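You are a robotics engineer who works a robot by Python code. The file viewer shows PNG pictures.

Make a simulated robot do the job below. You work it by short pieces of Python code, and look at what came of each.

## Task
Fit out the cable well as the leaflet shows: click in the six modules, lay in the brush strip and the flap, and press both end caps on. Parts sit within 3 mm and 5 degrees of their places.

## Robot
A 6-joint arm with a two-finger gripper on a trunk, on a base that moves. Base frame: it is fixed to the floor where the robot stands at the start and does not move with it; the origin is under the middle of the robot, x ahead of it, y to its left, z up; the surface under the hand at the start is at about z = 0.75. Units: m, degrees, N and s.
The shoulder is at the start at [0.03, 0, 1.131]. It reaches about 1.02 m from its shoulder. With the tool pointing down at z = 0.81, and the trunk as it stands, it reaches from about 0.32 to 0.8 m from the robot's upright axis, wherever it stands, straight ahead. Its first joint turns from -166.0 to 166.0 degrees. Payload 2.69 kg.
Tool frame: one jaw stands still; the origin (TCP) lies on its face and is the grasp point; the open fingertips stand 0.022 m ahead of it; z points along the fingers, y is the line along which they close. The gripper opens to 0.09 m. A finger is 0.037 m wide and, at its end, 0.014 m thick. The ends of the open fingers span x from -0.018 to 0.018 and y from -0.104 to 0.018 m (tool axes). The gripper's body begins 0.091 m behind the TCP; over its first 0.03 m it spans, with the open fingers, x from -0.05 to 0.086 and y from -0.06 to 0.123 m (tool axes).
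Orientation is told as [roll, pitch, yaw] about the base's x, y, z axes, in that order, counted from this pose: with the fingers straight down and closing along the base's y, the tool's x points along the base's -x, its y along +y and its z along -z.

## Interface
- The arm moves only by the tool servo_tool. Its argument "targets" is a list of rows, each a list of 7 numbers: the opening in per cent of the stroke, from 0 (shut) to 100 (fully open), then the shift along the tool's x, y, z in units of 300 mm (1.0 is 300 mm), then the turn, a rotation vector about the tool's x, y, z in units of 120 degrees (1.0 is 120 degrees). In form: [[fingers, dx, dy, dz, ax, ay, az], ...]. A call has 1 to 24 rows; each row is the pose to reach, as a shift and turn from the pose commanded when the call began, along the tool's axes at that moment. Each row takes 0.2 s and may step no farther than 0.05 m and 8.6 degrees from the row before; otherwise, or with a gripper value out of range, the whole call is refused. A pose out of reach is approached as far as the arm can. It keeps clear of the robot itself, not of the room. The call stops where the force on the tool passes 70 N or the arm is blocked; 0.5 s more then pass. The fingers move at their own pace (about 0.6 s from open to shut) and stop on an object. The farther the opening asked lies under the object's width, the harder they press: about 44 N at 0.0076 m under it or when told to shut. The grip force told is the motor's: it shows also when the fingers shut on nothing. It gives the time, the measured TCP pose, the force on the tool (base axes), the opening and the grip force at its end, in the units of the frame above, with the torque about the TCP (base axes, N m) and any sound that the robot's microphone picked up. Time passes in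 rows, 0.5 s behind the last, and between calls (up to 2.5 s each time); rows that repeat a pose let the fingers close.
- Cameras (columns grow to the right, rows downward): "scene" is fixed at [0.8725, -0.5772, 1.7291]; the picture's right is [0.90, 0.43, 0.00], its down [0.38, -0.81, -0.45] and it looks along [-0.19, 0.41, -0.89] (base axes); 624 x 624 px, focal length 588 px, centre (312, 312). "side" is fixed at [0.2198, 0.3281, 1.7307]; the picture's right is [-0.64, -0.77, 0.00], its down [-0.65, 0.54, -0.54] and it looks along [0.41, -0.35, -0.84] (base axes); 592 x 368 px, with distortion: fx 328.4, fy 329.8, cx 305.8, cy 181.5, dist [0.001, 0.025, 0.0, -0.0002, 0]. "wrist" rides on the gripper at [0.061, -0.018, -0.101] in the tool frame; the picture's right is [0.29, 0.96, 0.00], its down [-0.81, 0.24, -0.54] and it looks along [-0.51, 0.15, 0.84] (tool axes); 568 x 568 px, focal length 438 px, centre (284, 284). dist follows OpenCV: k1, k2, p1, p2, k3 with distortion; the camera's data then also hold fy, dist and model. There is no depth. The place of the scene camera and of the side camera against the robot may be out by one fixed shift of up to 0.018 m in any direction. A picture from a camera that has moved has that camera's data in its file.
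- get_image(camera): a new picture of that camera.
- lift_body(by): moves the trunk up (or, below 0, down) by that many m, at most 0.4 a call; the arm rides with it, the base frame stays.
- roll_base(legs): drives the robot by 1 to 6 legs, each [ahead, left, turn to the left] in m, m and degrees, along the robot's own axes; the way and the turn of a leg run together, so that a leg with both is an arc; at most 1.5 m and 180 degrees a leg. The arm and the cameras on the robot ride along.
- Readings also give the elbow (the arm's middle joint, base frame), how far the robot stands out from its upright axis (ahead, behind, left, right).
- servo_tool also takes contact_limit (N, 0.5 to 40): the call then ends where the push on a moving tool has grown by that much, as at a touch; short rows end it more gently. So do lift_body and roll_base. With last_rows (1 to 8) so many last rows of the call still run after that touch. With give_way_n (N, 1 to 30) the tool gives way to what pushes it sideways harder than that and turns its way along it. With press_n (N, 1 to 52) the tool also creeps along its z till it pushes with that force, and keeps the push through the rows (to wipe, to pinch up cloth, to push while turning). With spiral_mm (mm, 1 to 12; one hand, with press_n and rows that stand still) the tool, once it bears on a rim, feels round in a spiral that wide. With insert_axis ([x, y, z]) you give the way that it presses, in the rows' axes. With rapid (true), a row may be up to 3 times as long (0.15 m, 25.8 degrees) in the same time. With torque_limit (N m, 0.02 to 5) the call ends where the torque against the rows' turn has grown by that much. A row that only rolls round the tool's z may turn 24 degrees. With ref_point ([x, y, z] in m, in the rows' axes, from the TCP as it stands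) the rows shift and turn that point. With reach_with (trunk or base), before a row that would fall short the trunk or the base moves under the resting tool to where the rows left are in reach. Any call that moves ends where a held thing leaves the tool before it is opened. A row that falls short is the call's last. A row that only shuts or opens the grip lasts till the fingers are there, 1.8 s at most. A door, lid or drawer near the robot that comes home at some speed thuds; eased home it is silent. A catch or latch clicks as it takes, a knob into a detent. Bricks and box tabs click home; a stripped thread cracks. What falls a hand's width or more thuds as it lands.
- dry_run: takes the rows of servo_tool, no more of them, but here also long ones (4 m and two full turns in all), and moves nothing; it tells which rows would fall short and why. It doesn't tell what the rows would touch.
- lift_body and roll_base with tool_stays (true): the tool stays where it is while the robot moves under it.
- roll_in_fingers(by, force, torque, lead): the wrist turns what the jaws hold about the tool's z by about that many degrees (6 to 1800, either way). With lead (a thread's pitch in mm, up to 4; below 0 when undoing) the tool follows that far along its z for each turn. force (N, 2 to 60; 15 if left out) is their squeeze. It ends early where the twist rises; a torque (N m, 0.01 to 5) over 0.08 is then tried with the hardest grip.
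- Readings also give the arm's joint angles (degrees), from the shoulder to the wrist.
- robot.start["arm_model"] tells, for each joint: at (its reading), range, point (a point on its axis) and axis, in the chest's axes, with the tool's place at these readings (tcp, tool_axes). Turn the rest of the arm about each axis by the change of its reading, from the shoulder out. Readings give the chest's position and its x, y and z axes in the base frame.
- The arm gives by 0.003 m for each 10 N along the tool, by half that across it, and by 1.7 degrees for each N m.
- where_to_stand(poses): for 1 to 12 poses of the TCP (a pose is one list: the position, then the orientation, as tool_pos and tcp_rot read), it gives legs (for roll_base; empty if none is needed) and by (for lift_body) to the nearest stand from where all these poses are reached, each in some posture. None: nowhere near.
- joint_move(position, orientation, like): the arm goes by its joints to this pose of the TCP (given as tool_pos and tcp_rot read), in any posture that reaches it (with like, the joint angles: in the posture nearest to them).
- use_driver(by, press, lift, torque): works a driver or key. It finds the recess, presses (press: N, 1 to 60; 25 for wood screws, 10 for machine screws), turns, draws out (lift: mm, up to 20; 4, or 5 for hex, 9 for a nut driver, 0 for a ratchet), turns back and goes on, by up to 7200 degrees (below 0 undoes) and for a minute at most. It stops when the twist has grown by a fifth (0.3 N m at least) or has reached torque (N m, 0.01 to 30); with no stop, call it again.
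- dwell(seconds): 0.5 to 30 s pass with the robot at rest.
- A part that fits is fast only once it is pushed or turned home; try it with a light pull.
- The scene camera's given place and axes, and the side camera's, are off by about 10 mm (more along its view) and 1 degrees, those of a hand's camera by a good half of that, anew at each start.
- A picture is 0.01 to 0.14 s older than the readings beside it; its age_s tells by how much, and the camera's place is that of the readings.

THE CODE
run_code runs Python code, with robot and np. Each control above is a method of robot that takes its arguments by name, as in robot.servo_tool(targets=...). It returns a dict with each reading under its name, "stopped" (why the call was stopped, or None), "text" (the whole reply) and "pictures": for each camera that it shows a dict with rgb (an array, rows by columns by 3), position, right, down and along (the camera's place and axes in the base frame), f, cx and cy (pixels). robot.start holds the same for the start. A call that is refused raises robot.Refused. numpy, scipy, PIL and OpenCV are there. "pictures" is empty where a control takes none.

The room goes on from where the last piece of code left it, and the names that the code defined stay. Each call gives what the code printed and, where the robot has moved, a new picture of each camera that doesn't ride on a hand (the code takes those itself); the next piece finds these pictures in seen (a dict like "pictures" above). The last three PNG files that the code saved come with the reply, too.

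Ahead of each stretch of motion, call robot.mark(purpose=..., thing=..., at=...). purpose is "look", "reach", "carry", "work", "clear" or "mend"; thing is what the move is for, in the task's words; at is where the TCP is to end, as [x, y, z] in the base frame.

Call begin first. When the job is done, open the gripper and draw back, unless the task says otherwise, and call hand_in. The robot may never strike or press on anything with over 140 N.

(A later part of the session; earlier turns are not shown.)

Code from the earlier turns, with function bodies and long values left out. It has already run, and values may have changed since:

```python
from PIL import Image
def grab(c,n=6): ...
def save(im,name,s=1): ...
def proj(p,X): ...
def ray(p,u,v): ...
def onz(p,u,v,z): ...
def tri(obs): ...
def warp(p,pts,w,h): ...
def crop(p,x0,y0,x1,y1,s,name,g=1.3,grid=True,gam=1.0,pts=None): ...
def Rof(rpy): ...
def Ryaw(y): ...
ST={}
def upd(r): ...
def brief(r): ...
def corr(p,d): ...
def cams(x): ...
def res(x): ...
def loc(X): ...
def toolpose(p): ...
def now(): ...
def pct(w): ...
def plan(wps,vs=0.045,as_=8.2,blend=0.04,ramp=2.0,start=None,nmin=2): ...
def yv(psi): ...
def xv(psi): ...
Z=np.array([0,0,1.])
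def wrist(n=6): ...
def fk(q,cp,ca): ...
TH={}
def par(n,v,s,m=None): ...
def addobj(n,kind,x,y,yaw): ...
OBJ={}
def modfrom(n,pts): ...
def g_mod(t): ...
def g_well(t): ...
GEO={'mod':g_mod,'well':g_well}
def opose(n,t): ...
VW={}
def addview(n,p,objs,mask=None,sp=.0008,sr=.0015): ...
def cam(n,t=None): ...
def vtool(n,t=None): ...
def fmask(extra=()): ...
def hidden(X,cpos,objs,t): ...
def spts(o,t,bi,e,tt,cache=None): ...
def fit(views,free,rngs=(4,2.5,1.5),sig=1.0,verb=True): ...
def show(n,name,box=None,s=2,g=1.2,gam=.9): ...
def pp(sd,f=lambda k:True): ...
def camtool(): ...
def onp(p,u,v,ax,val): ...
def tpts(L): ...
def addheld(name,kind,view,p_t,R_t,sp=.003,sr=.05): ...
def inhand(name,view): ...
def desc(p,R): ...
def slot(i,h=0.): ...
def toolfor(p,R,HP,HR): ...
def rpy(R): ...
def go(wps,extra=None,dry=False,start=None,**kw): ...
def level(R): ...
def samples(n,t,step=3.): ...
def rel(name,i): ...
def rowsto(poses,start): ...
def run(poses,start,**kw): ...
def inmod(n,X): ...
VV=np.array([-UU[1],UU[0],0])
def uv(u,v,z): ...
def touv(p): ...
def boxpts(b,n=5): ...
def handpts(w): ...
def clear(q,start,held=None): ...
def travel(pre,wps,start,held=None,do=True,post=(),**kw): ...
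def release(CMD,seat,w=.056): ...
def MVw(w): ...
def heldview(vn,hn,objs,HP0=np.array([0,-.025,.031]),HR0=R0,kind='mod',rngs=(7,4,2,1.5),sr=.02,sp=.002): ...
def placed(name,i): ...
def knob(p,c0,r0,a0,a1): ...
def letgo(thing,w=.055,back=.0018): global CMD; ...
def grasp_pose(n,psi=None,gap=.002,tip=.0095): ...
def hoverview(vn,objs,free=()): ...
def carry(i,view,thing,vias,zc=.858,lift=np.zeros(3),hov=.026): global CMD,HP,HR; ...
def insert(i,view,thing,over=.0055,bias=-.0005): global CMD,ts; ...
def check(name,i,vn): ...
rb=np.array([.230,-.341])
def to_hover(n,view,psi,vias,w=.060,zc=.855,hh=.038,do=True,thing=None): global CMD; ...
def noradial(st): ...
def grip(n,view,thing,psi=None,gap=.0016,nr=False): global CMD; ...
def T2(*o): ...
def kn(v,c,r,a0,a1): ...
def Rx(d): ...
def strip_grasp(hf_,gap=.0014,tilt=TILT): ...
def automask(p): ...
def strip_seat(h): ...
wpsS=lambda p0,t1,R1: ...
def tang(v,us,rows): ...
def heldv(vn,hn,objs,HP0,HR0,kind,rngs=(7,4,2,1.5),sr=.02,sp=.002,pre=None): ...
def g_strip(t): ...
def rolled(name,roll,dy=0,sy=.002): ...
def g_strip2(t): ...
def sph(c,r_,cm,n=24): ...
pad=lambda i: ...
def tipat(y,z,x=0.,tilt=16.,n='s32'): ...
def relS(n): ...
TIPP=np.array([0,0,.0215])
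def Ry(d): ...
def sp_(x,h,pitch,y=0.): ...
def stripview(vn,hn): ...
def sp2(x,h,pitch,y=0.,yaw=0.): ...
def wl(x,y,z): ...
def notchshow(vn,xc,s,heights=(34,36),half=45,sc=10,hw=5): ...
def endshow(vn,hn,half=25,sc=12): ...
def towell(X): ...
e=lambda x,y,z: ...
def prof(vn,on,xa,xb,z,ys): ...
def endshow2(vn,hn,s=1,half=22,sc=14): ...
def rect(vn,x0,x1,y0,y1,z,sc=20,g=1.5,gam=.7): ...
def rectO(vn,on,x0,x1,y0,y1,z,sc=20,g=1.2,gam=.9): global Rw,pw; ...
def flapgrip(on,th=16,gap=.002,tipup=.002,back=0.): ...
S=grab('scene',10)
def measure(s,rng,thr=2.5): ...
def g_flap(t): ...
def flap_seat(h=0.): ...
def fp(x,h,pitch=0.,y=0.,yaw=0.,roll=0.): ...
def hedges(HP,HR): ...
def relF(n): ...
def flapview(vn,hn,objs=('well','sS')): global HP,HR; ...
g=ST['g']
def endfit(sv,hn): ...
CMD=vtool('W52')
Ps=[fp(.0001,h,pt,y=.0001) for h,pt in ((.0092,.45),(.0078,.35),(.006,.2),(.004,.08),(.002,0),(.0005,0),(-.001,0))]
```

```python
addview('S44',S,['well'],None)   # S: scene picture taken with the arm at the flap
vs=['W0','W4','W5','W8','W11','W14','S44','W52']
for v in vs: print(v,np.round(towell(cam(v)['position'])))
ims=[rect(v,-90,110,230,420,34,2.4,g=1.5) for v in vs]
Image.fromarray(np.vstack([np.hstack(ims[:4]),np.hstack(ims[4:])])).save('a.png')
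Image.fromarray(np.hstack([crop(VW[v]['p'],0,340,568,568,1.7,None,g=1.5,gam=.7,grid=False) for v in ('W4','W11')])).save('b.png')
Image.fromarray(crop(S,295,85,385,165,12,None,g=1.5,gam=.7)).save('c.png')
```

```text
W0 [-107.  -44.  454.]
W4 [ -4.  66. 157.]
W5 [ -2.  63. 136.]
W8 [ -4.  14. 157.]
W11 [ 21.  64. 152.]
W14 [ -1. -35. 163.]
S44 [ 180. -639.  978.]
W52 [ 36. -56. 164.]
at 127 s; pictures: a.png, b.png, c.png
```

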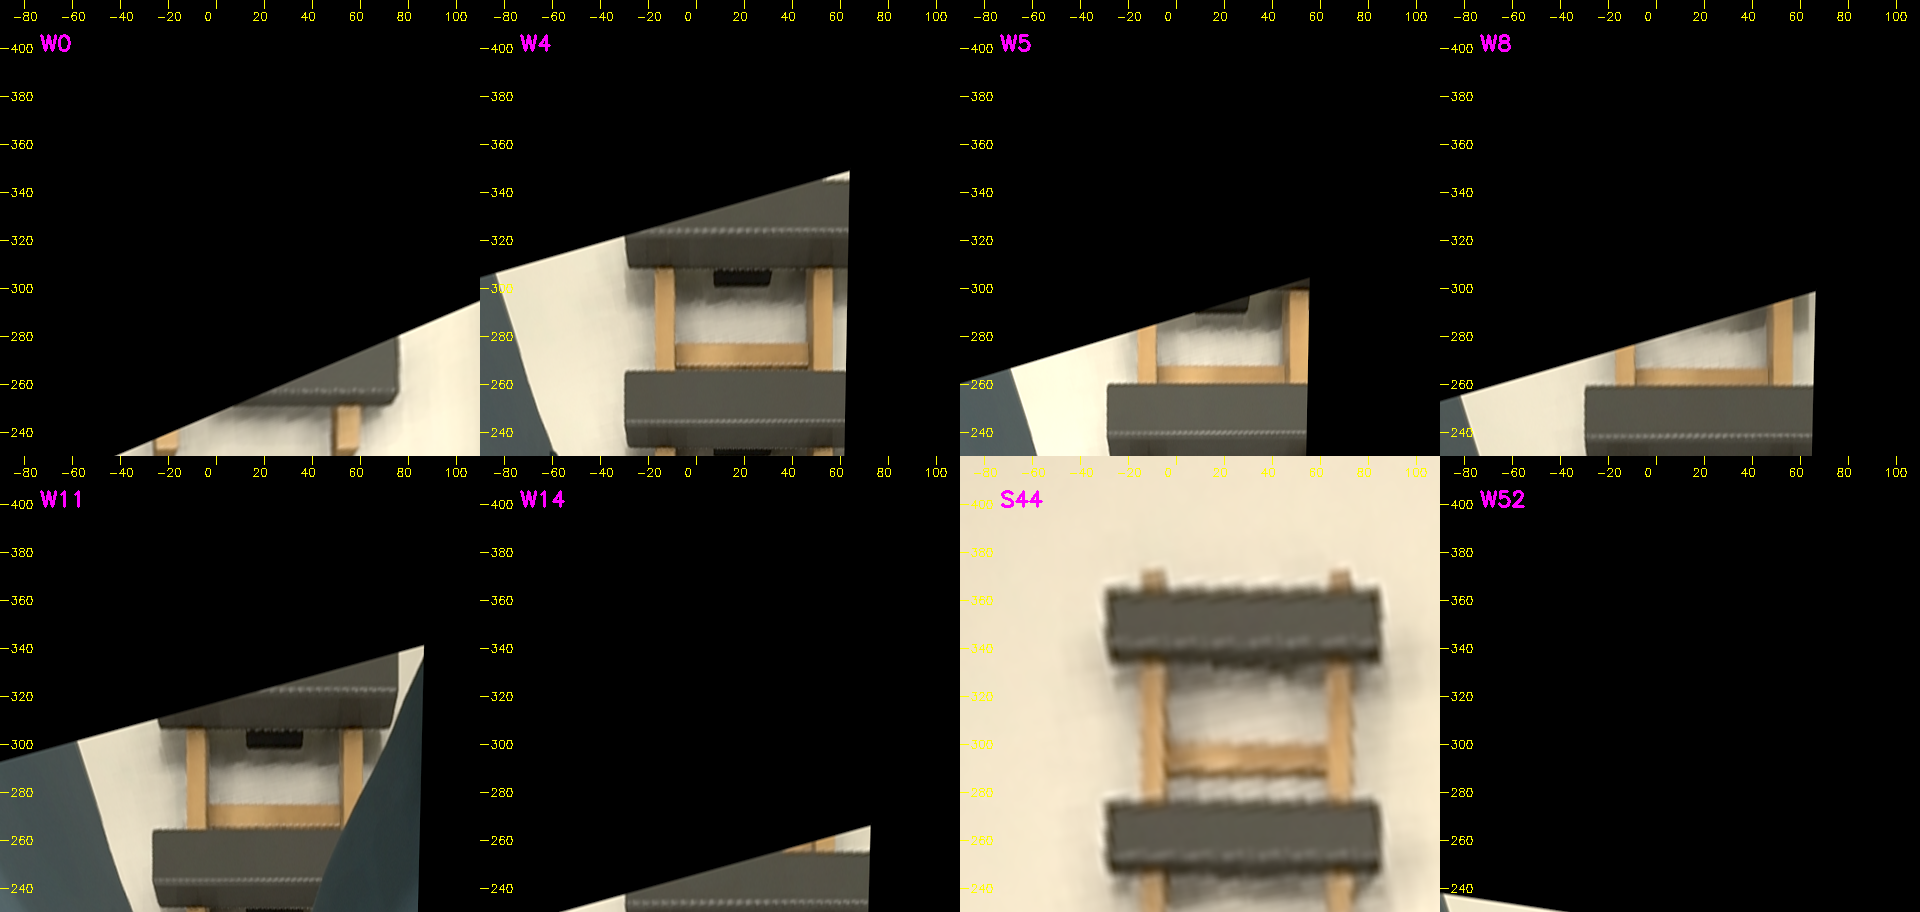

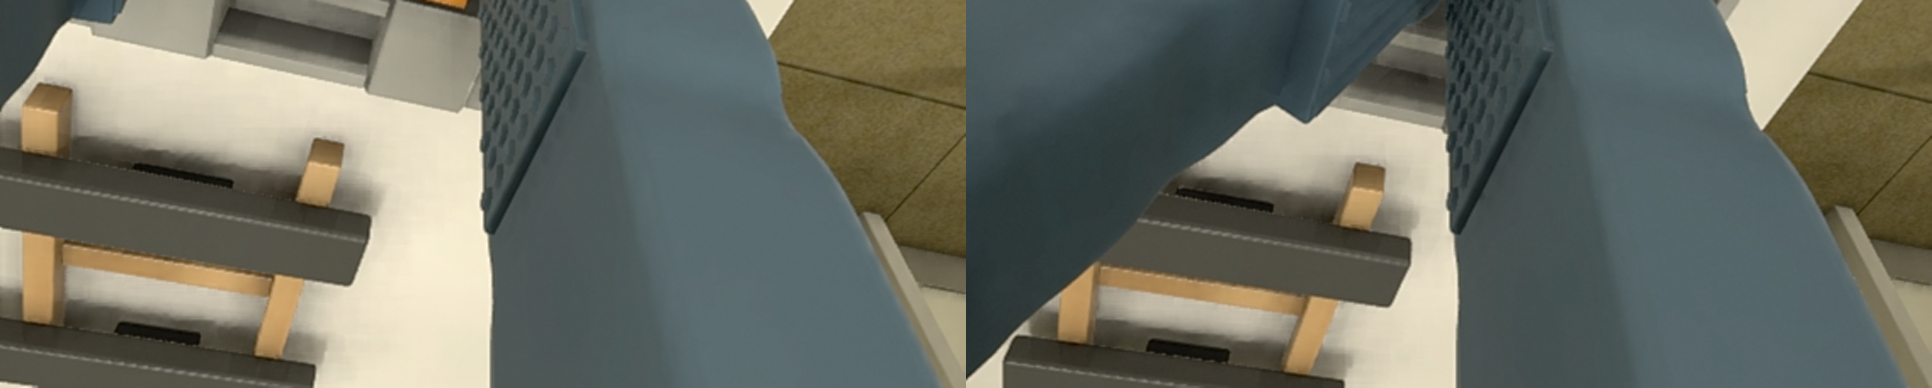

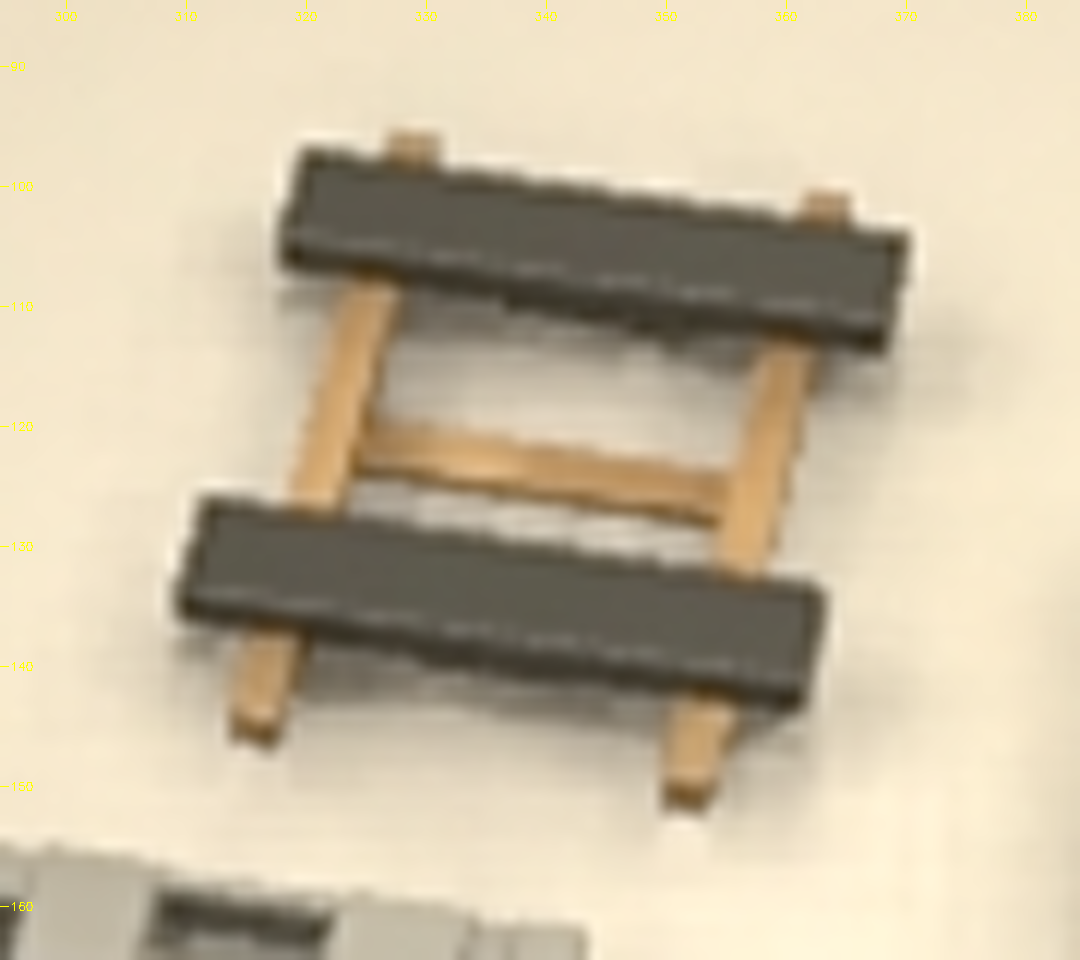

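```python
for k,v,s in (('cL',.058,.002),('cW',.012,.002),('ch',.0095,.002),('tL',.015,.002),('tW',.0075,.002),('td',.008,.002),('cz',.0085,.003)): par(k,v,s)
def g_cap(t): return [([-t['cL'],t['cL'],-t['cW'],t['cW'],0,t['ch']],'sil'),([-t['tL'],t['tL'],-t['tW'],t['tW'],-t['td'],0],'sil')]
GEO['cap']=g_cap
aw=np.degrees(TH['well.a'])
for n,y in (('capA',279.5),('capB',367)):
    X=wl(25.5,y,0);addobj(n,'cap',X[0],X[1],aw);par(n+'.z',.0085,.002)
# pocket walls have their own height
par('pwh',.0442,.001)
_gw=GEO['well']
def g_well2(t):
    B=_gw(t);o=[]
    for b,f in B:
        if f=='topy' and abs(b[0]+t['pk'])<1e-9: b=list(b);b[5]=t['pwh']
        o.append((b,f))
    return o
GEO['well']=g_well2
cv=['W0','W4','W5','W8','W9','W11','W14','S44','W52']
for v in cv: VW[v]['objs']=[o for o in VW[v]['objs'] if o not in('capA','capB')]+['capA','capB']
for v in ('W4','W5','W8','W9','W11','W14'): VW[v]['mask']=np.maximum(VW[v]['mask'] if VW[v]['mask'] is not None else 0,automask(VW[v]['p']))
CK=('cL','cW','ch','tL','tW','td')
sd=fit(cv,lambda k:k.startswith(('capA.','capB.')) or k in CK[:3],rngs=(6,4,2.5));
sd=fit(cv,lambda k:k.startswith(('capA.','capB.')) or k in CK+('pwh','p0','p1'),rngs=(3,2,1.5));pp(sd)
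for n in ('capA','capB'): print(n,towell(opose(n,TH)[0]),np.degrees(TH[n+'.a'])-aw)
Image.fromarray(np.vstack([show(v,None,(0,380,280,568),5,g=1.5,gam=.7) for v in ('W4','W11')])).save('a.png')
Image.fromarray(np.vstack([rect(v,-25,25,-186,-148,44.25,18,g=1.3) for v in ('W26','W27')])).save('b.png')
Image.fromarray(np.vstack([rect(v,-25,25,140,186,44.25,18,g=1.3) for v in ('W4','W9')])).save('c.png')
```

```text
{'W0': (1406, 0.21), 'W4': (933, 0.13), 'W5': (995, 0.1), 'W8': (1032, 0.12), 'W9': (1122, 0.12), 'W11': (629, 0.12), 'W14': (1172, 0.13), 'S44': (515, 0.27), 'W52': (526, 0.21)}
{'W0': (1401, 0.2), 'W4': (900, 0.12), 'W5': (1010, 0.09), 'W8': (1000, 0.11), 'W9': (1084, 0.11), 'W11': (629, 0.12), 'W14': (1147, 0.12), 'S44': (476, 0.23), 'W52': (505, 0.19)}
p0=160.7(0.1), p1=176.9(0.1), cL=58.7(0.2), cW=12.4(0.4), ch=8.8(0.4), tL=14.8(0.7), tW=7.1(1.7), td=7.9(0.9), capA.x=516.5(0.2), capA.y=294.1(0.5), capA.a=12.81, capA.z=8.1(0.3), capB.x=496.6(0.4), capB.y=381.3(1.3), capB.a=12.74, capB.z=8.6(0.7), pwh=43.6(0.1)
capA [ 24.9894 281.3432   8.0699] -0.03261349014880466
capB [ 24.9622 370.8077   8.6034] -0.0989149831079903
at 127 s; pictures: a.png, b.png, c.png
```

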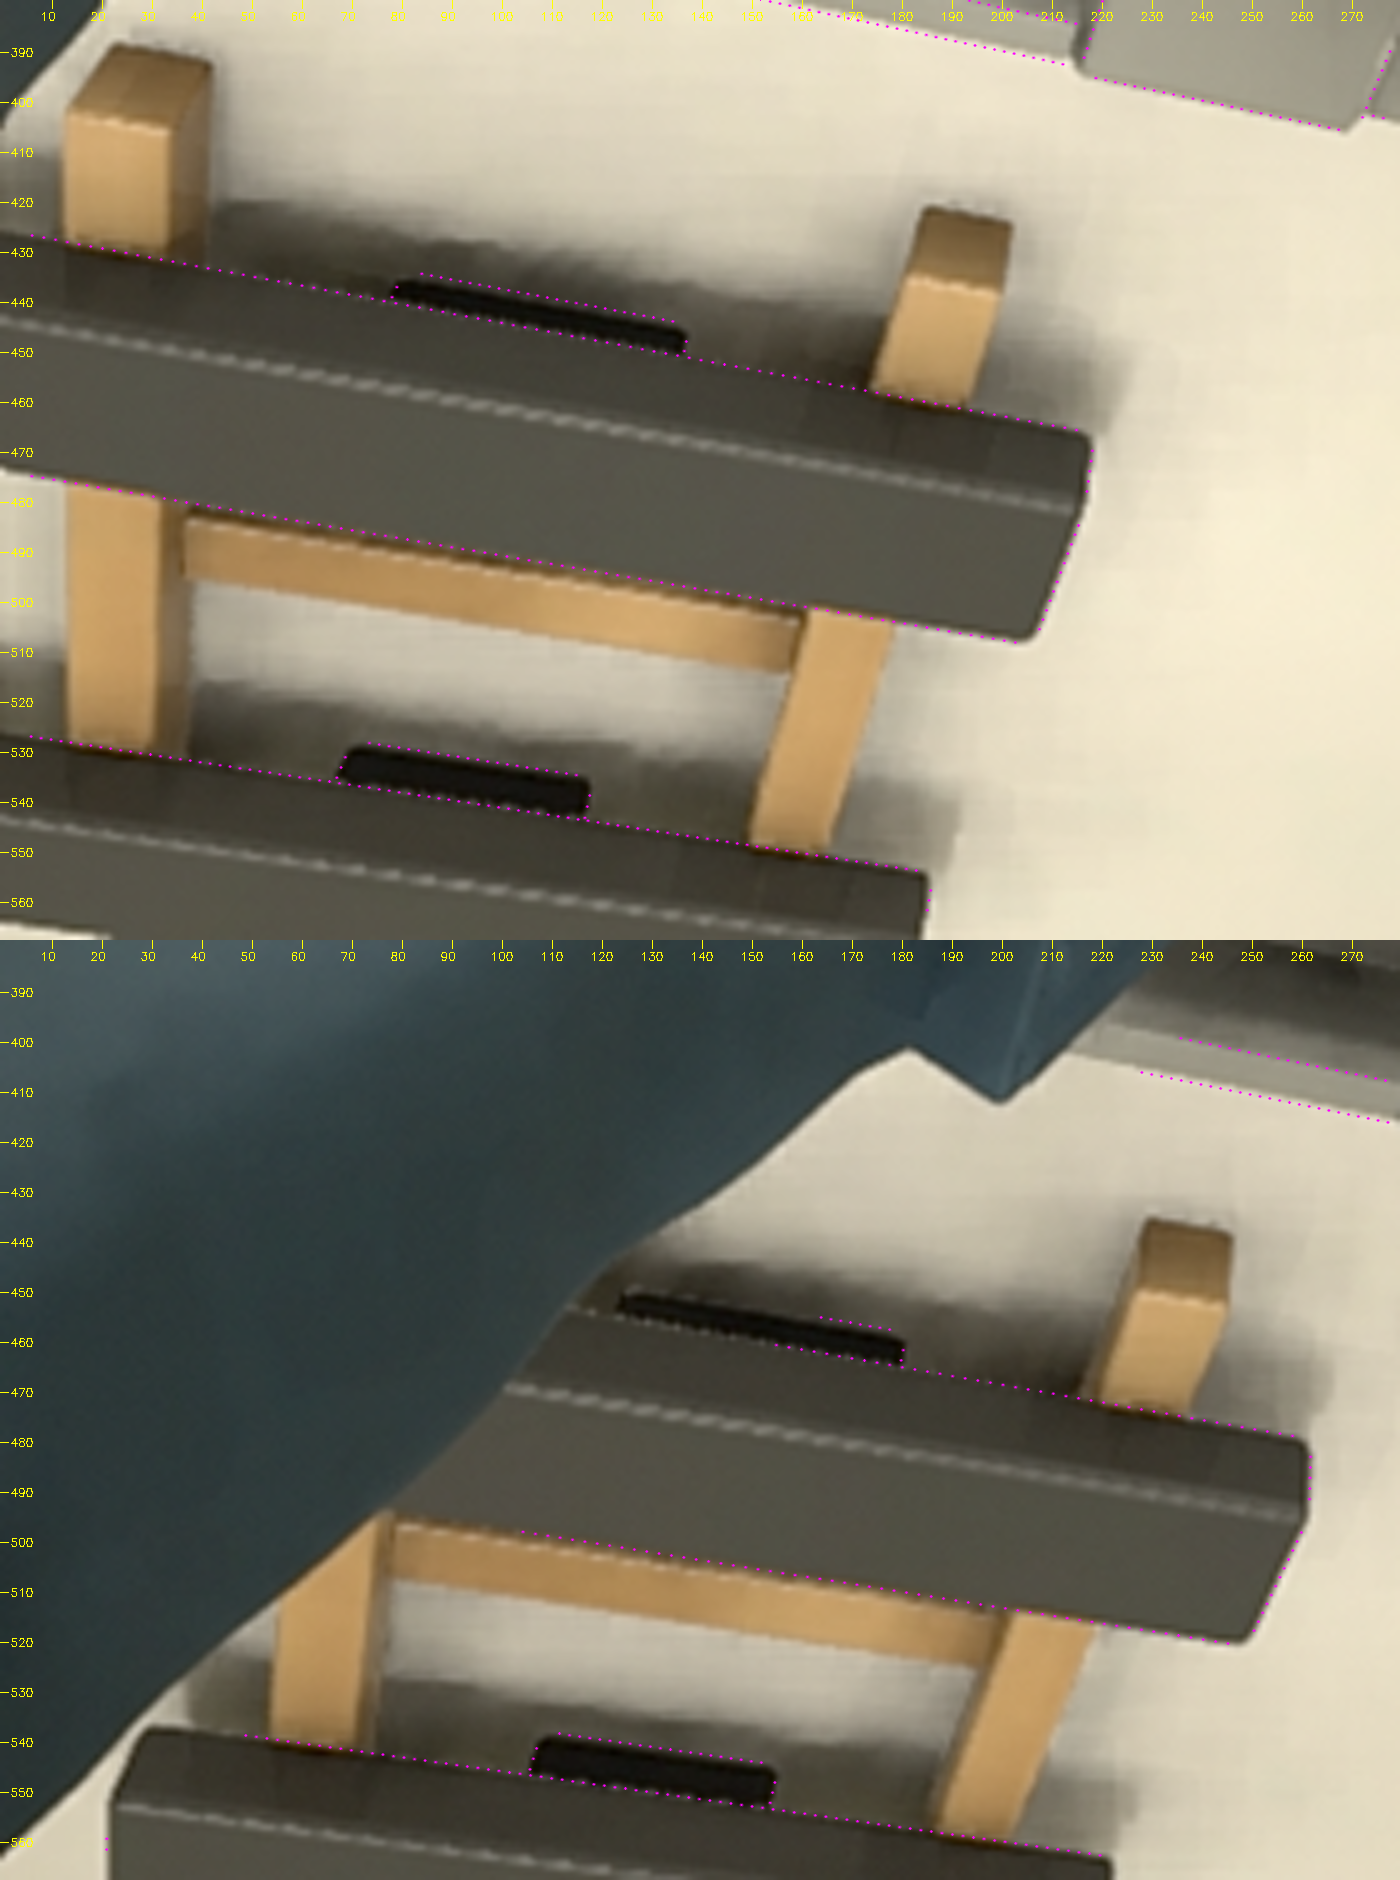

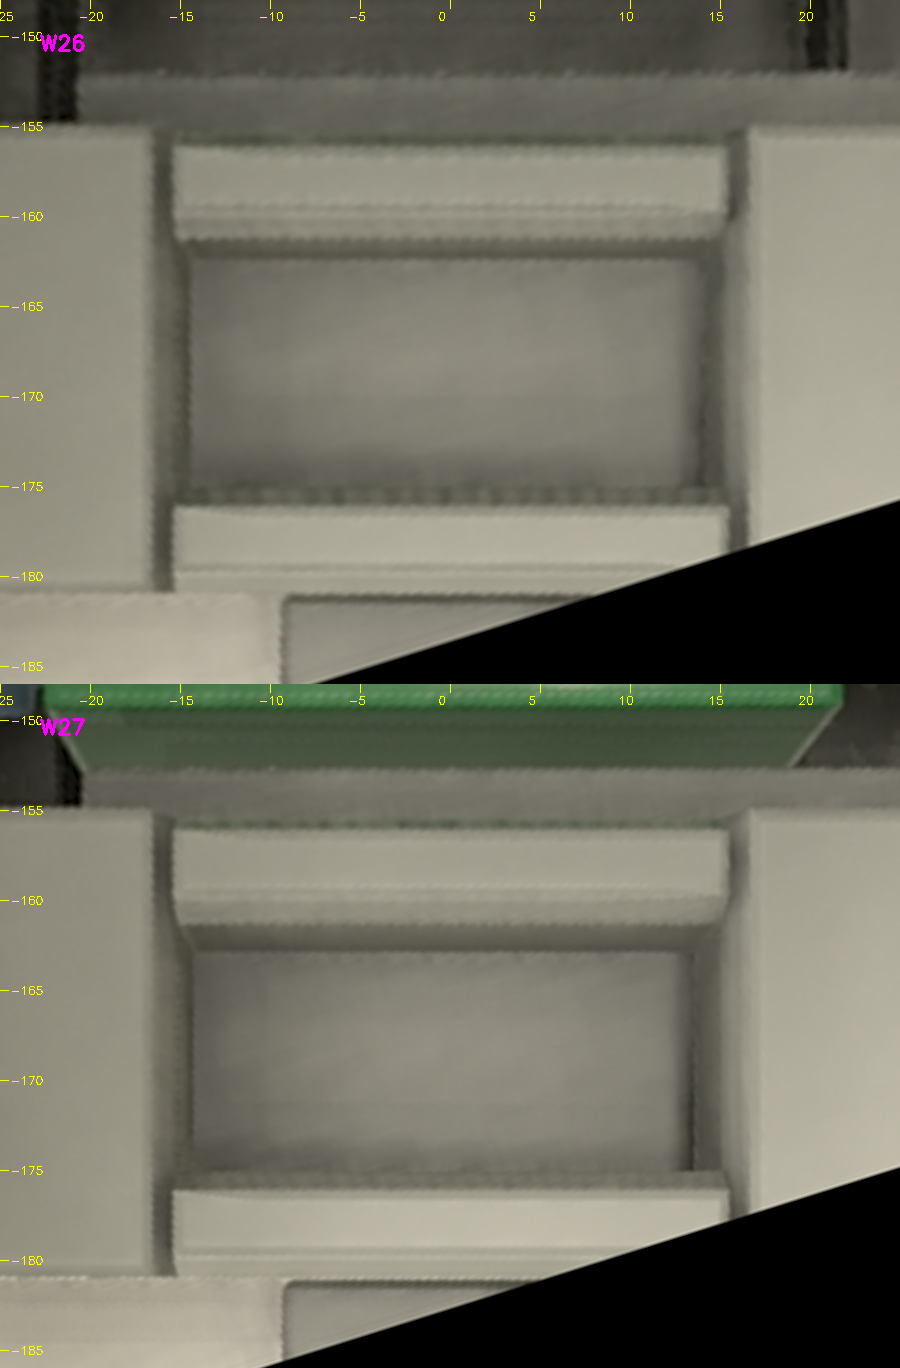

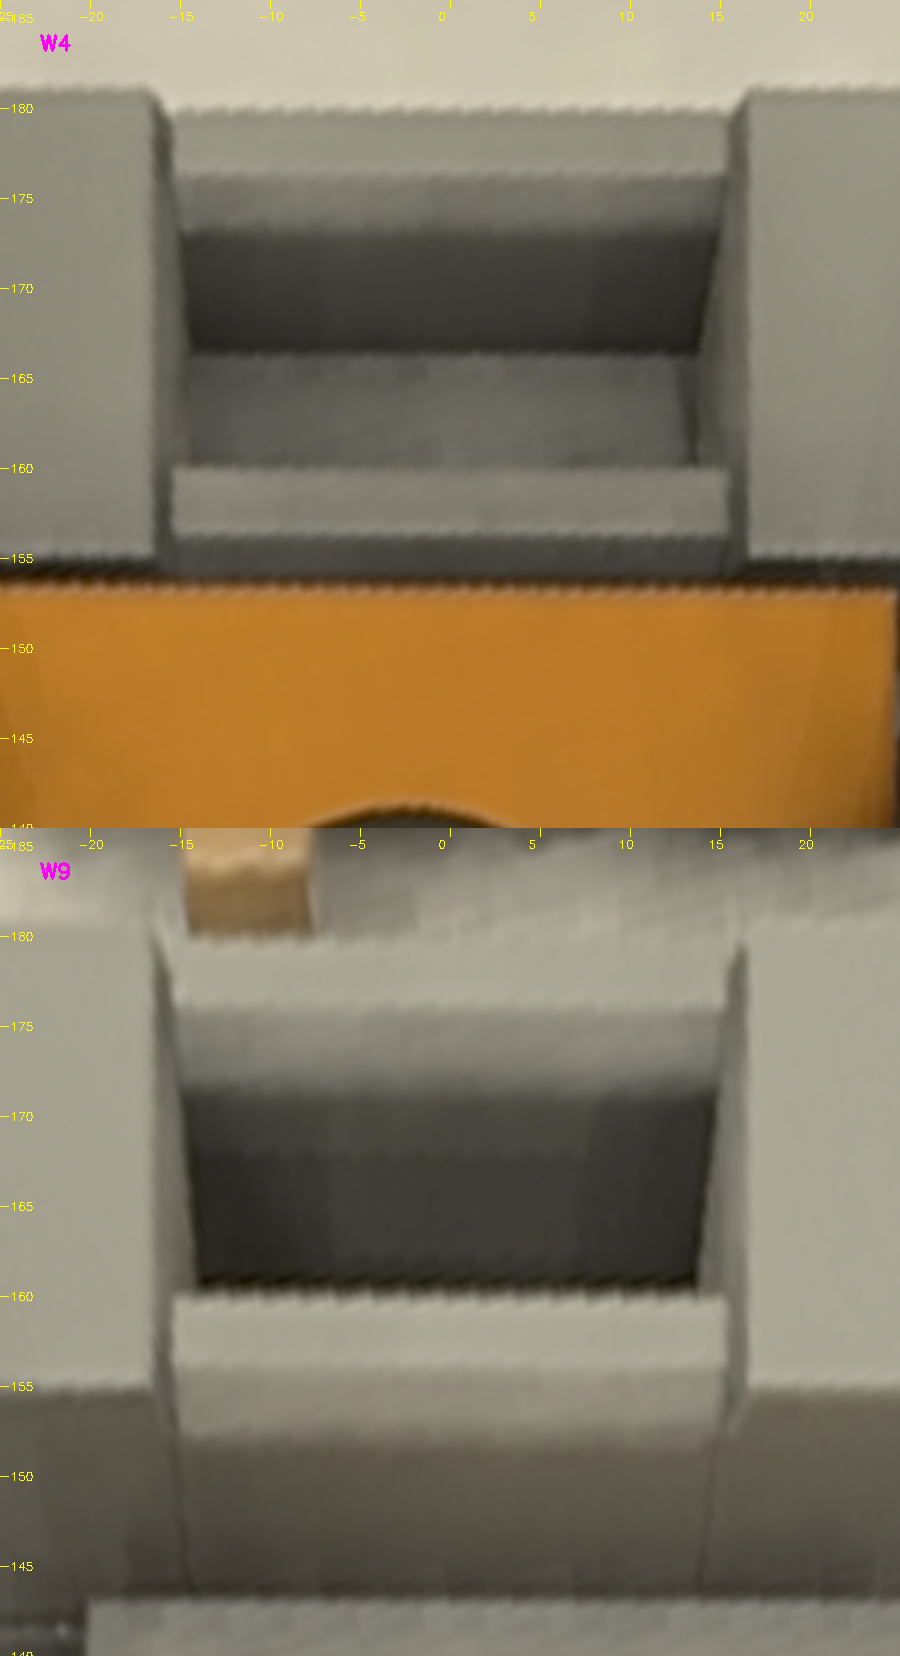

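```python
par('pwh',.04425,.0002);par('p0',.1598,.0003);par('p1',.1762,.0003);par('pwi',.1562,.0003);par('pwo',.1798,.0003)
def g_well2(t):
    B=_gw(t);o=[]
    for b,f in B:
        if f=='topy' and abs(b[0]+t['pk'])<1e-9:
            b=list(b);b[5]=t['pwh'];b[0]+=.0012;b[1]-=.0012
            for i in (2,3):
                if abs(abs(b[i])-t['Li'])<1e-9: b[i]=np.sign(b[i])*t['pwi']
                if abs(abs(b[i])-t['L'])<1e-9: b[i]=np.sign(b[i])*t['pwo']
        o.append((b,f))
    return o
GEO['well']=g_well2
def capgrip(on,th=14,gap=.002,tipup=0.,back=0.):
    p,R=opose(on,TH);psi=np.degrees(np.arctan2(R[1,0],R[0,0]));Rt=Ryaw(psi)@Rx(-th)
    edge=p+R@np.array([0,TH['cW'],TH['ch']]);zt_=p[2]+tipup
    d=(edge[2]-zt_+gap*Rt[2,1])/-Rt[2,2];tip=edge+Rt[:,2]*d+Rt[:,1]*gap
    return tip-Rt@TIPP-back*Rt[:,2],Rt
# the flap as it lies
ps,Rs=flap_seat();addobj('fS','flap',ps[0],ps[1],np.degrees(np.arctan2(Rs[1,0],Rs[0,0])));par('fS.z',TH['lh'],.001);par('fS.rx',0,.01);par('fS.ry',0,.005)
CMD=vtool('W53');p,R=CMD
HA=capgrip('capA',gap=.004,back=.034);print(HA[0],rpy(HA[1]))
pre=[(p,R,pct(.020))]
wps=[(p+Z*.045,R,pct(.021)),(HA[0]+Z*.052-VV*.035,HA[1],pct(.033)),(HA[0]-HA[1][:,2]*.02,HA[1],None),(HA[0],HA[1],None)]
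travel(pre,wps,CMD,do=False,blend=.03)
HB=capgrip('capB');print(robot.where_to_stand(poses=[list(HB[0])+list(rpy(HB[1]))])['text'])
```

```text
[0.5153 0.2993 0.8126] [14.    0.   12.81]
rows 16 clear leaflet/wall [0.094 0.279]
every row is in reach
legs: [[0.075, 0.075, 0.0]]
by: 0.0
at 127 s; pictures: scene, side
```

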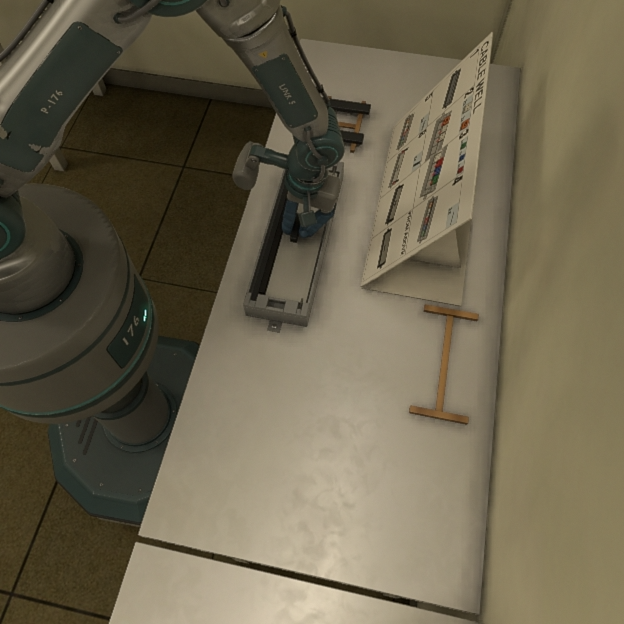

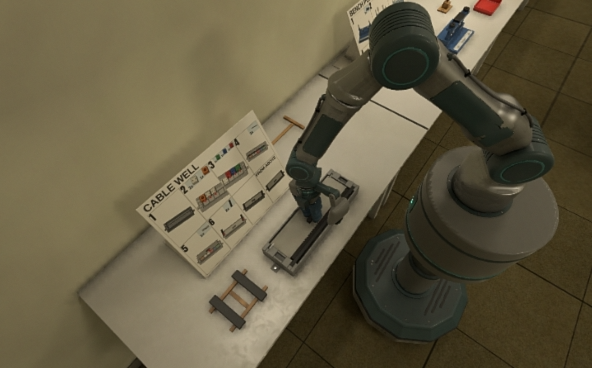

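```python
for extra in (0,.01,.03):
    HB=capgrip('capB');HBh=capgrip('capB',back=.06)
    d=(HB[0]-np.r_[rb,HB[0][2]]);d/=np.linalg.norm(d)
    t=robot.dry_run(targets=rowsto([(HA[0]+Z*.05,HA[1],30),(HBh[0]+d*extra,HB[1],30),(HB[0]+d*extra,HB[1],30)],CMD))['text'];print(extra,t)
```

```text
0 every row is in reach
0.01 every row is in reach
0.03 every row is in reach
at 127 s; pictures: scene, side
```

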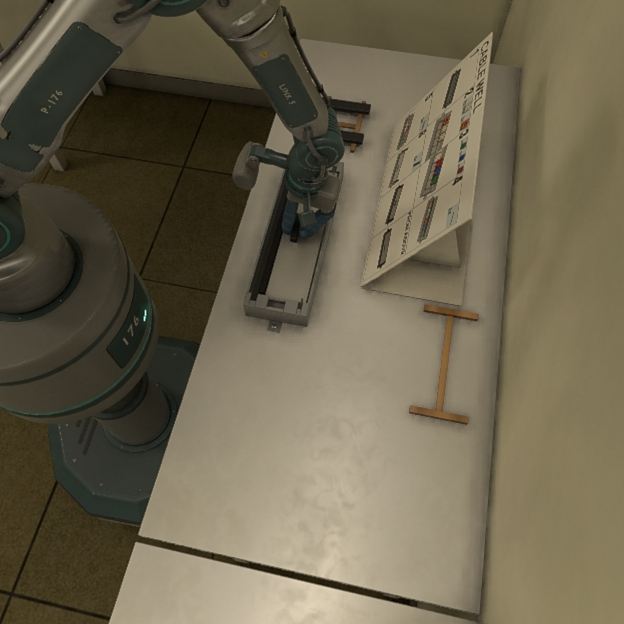

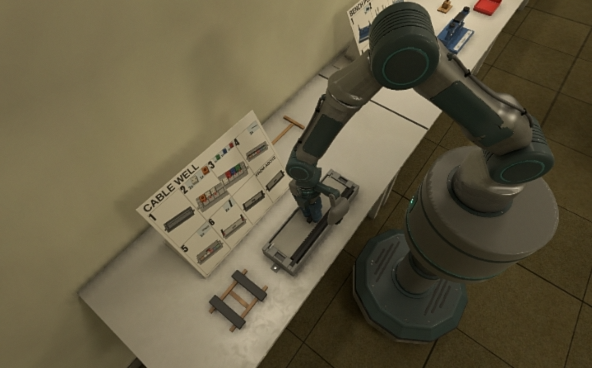

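```python
p,R=CMD
robot.mark(purpose='clear',thing='flap',at=(p+Z*.002).tolist())
up=p+R[:,1]*.001+Z*.002
r=run([(p,R,pct(.020)),(up,R,pct(.020))],CMD);CMD=(up,R)
assert r['grip_width']>.018 and abs(r['gripper_force'])<2
robot.mark(purpose='reach',thing='end cap',at=capgrip('capA')[0].tolist())
wps=[(up+Z*.045,R,pct(.020)),(HA[0]+Z*.052-VV*.035,HA[1],pct(.0335)),(HA[0]-HA[1][:,2]*.02,HA[1],None),(HA[0],HA[1],None)]
r=travel([],wps,CMD,blend=.022);CMD=HA
P=wrist(8);addview('W54',P,['capA','capB','well'],automask(P),sp=.001)
sd=fit(['W54'],lambda k:k.startswith('W54.'),rngs=(9,6,3,2));pp(sd)
show('W54','a.png')
S=grab('scene',10);Image.fromarray(crop(S,235,150,355,340,7,None,g=1.5,gam=.7)).save('b.png')
```

```text
t 128.7 p [0.5483, 0.0127, 0.8156] rot [11.4, 0.1, 103.0] F [-1.0, -0.4, 0.2] T [0.0, 0.01, 0.01] w 0.02 0.1 | stop: None ["joints allow a turn about the tool's z of: [240.0, -100.0]"]
rows 15 clear leaflet/wall [0.093 0.28 ]
t 132.4 p [0.5131, 0.2998, 0.8129] rot [14.0, 0.0, 13.0] F [0.2, -0.7, 0.3] T [-0.02, 0.0, -0.03] w 0.034 0.1 | stop: None ["joints allow a turn about the tool's z of: [130.0, -210.0]"]
{'W54': (186, 0.06)}
W54.d0=0.9(0.1), W54.d1=2.6(0.1), W54.d2=-0.3(0.1), W54.d3=-0.2(1.2), W54.d4=-0.4(1.2), W54.d5=0.3(0.8)
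at 132 s; pictures: scene, side, a.png, b.png
```

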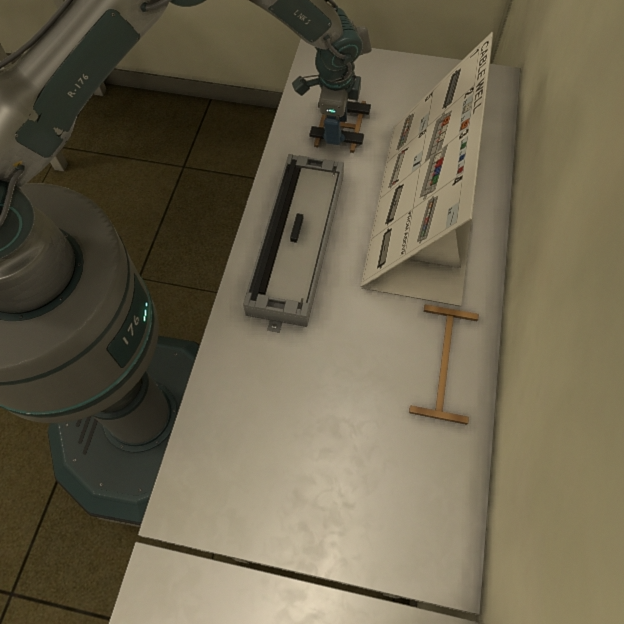

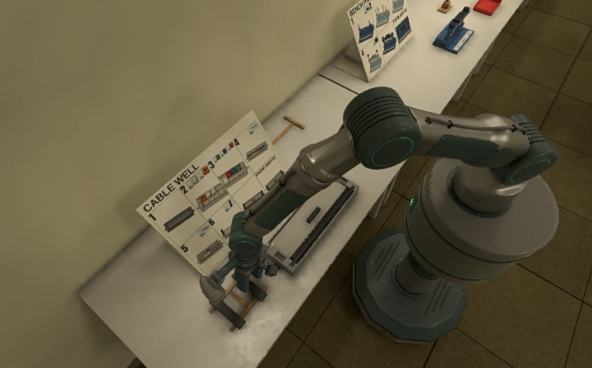

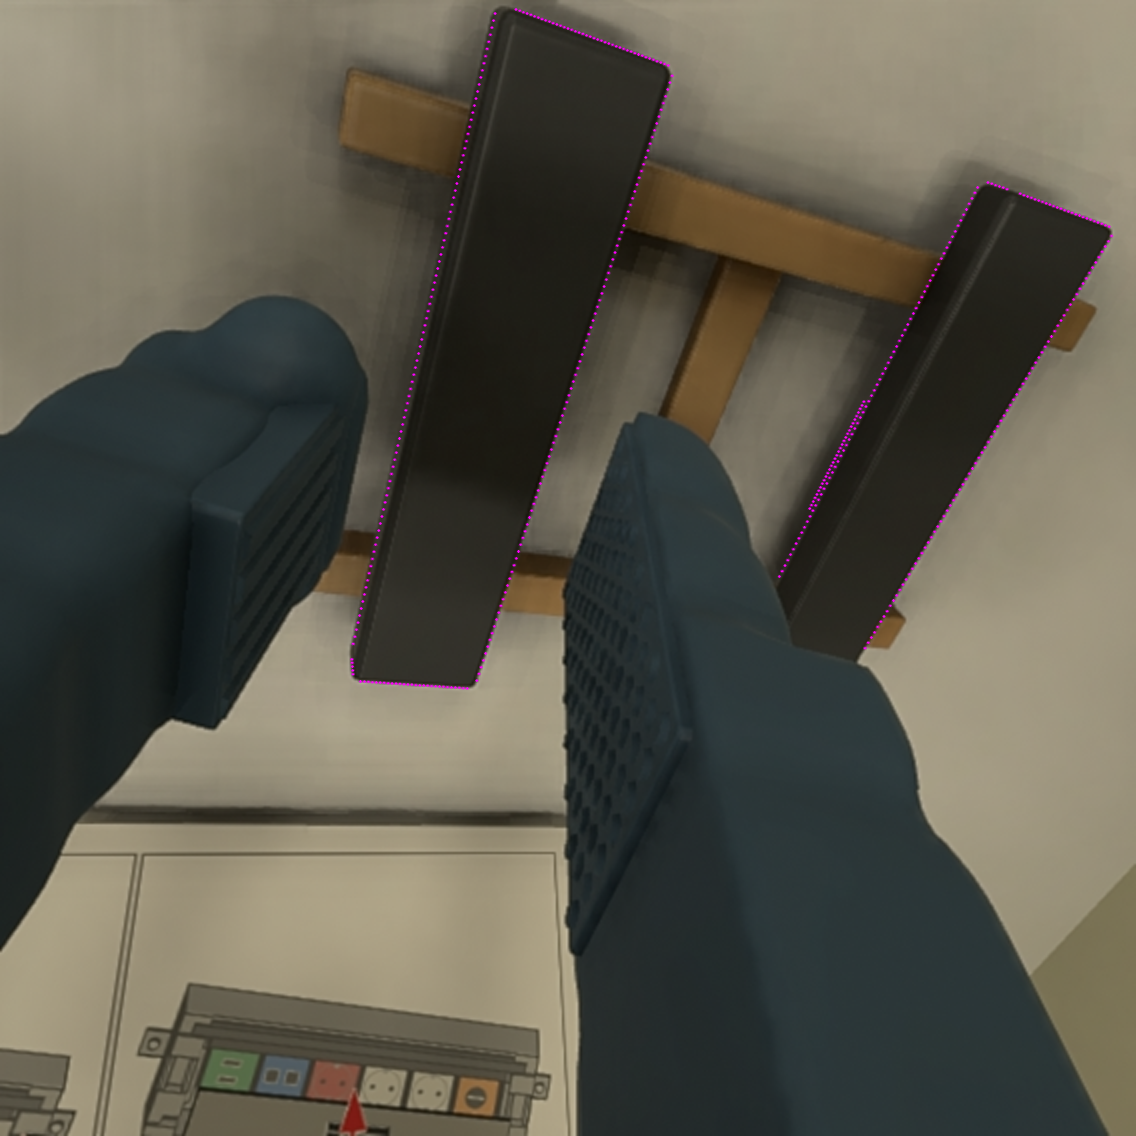

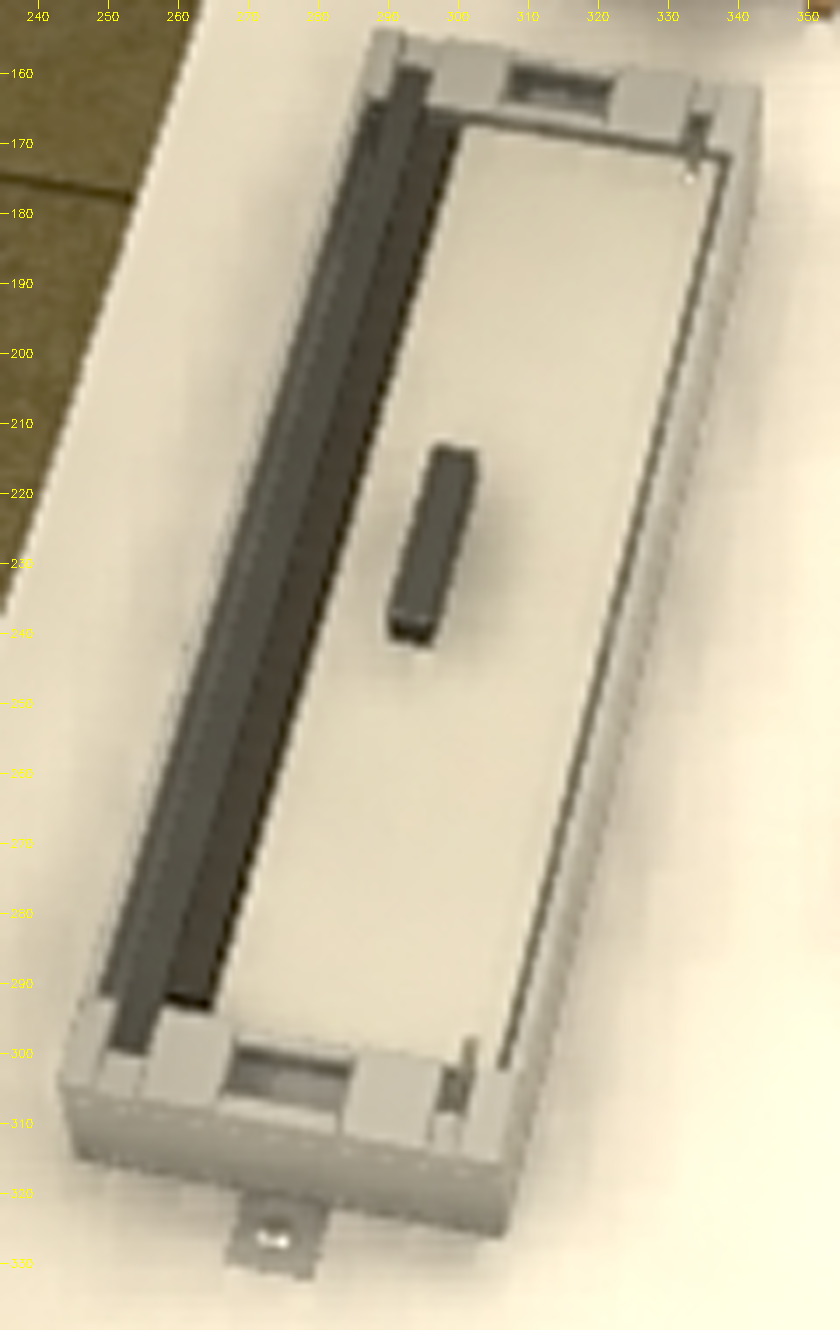

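```python
cv2_=cv+['W54']
sd=fit(cv2_,lambda k:k.startswith(('capA.','capB.','W54.')) or k in CK,rngs=(3,2,1.5));pp(sd)
for n in ('capA','capB'): print(n,towell(opose(n,TH)[0]),np.degrees(TH[n+'.a'])-aw)
print('cmd',CMD[0],'tool',vtool('W54')[0],rpy(vtool('W54')[1]))
Image.fromarray(np.hstack([show('W54',None,(220,0,350,120),7,g=1.8,gam=.7),show('W54',None,(150,270,280,390),7,g=1.8,gam=.7)])).save('a.png')
Image.fromarray(rectO('W54','capA',-70,70,-40,110,0,8,g=1.6,gam=.7)).save('b.png')
```

```text
{'W0': (1387, 0.2), 'W4': (908, 0.1), 'W5': (1026, 0.09), 'W8': (1021, 0.11), 'W9': (1103, 0.12), 'W11': (625, 0.11), 'W14': (1162, 0.13), 'S44': (477, 0.26), 'W52': (514, 0.19), 'W54': (186, 0.05)}
cL=58.7(0.2), cW=12.6(0.1), ch=8.6(0.2), tL=14.9(0.7), tW=7.1(1.7), td=7.9(0.9), capA.x=516.7(0.2), capA.y=293.6(0.4), capA.a=12.82, capA.z=8.5(0.3), capB.x=496.6(0.2), capB.y=381.4(0.9), capB.a=12.73, capB.z=8.7(0.5), W54.d0=1.1(0.2), W54.d1=2.2(0.4), W54.d2=0.0(0.4), W54.d3=0.4(1.5), W54.d4=0.0(1.4), W54.d5=-0.0(1.2)
capA [ 25.0623 280.7946   8.5249] -0.02420964303088624
capB [ 25.0526 370.8704   8.6543] -0.11254827056589534
cmd [0.5153 0.2993 0.8126] tool [0.5156 0.3004 0.8125] [14.    0.2  12.86]
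at 132 s; pictures: a.png, b.png
```

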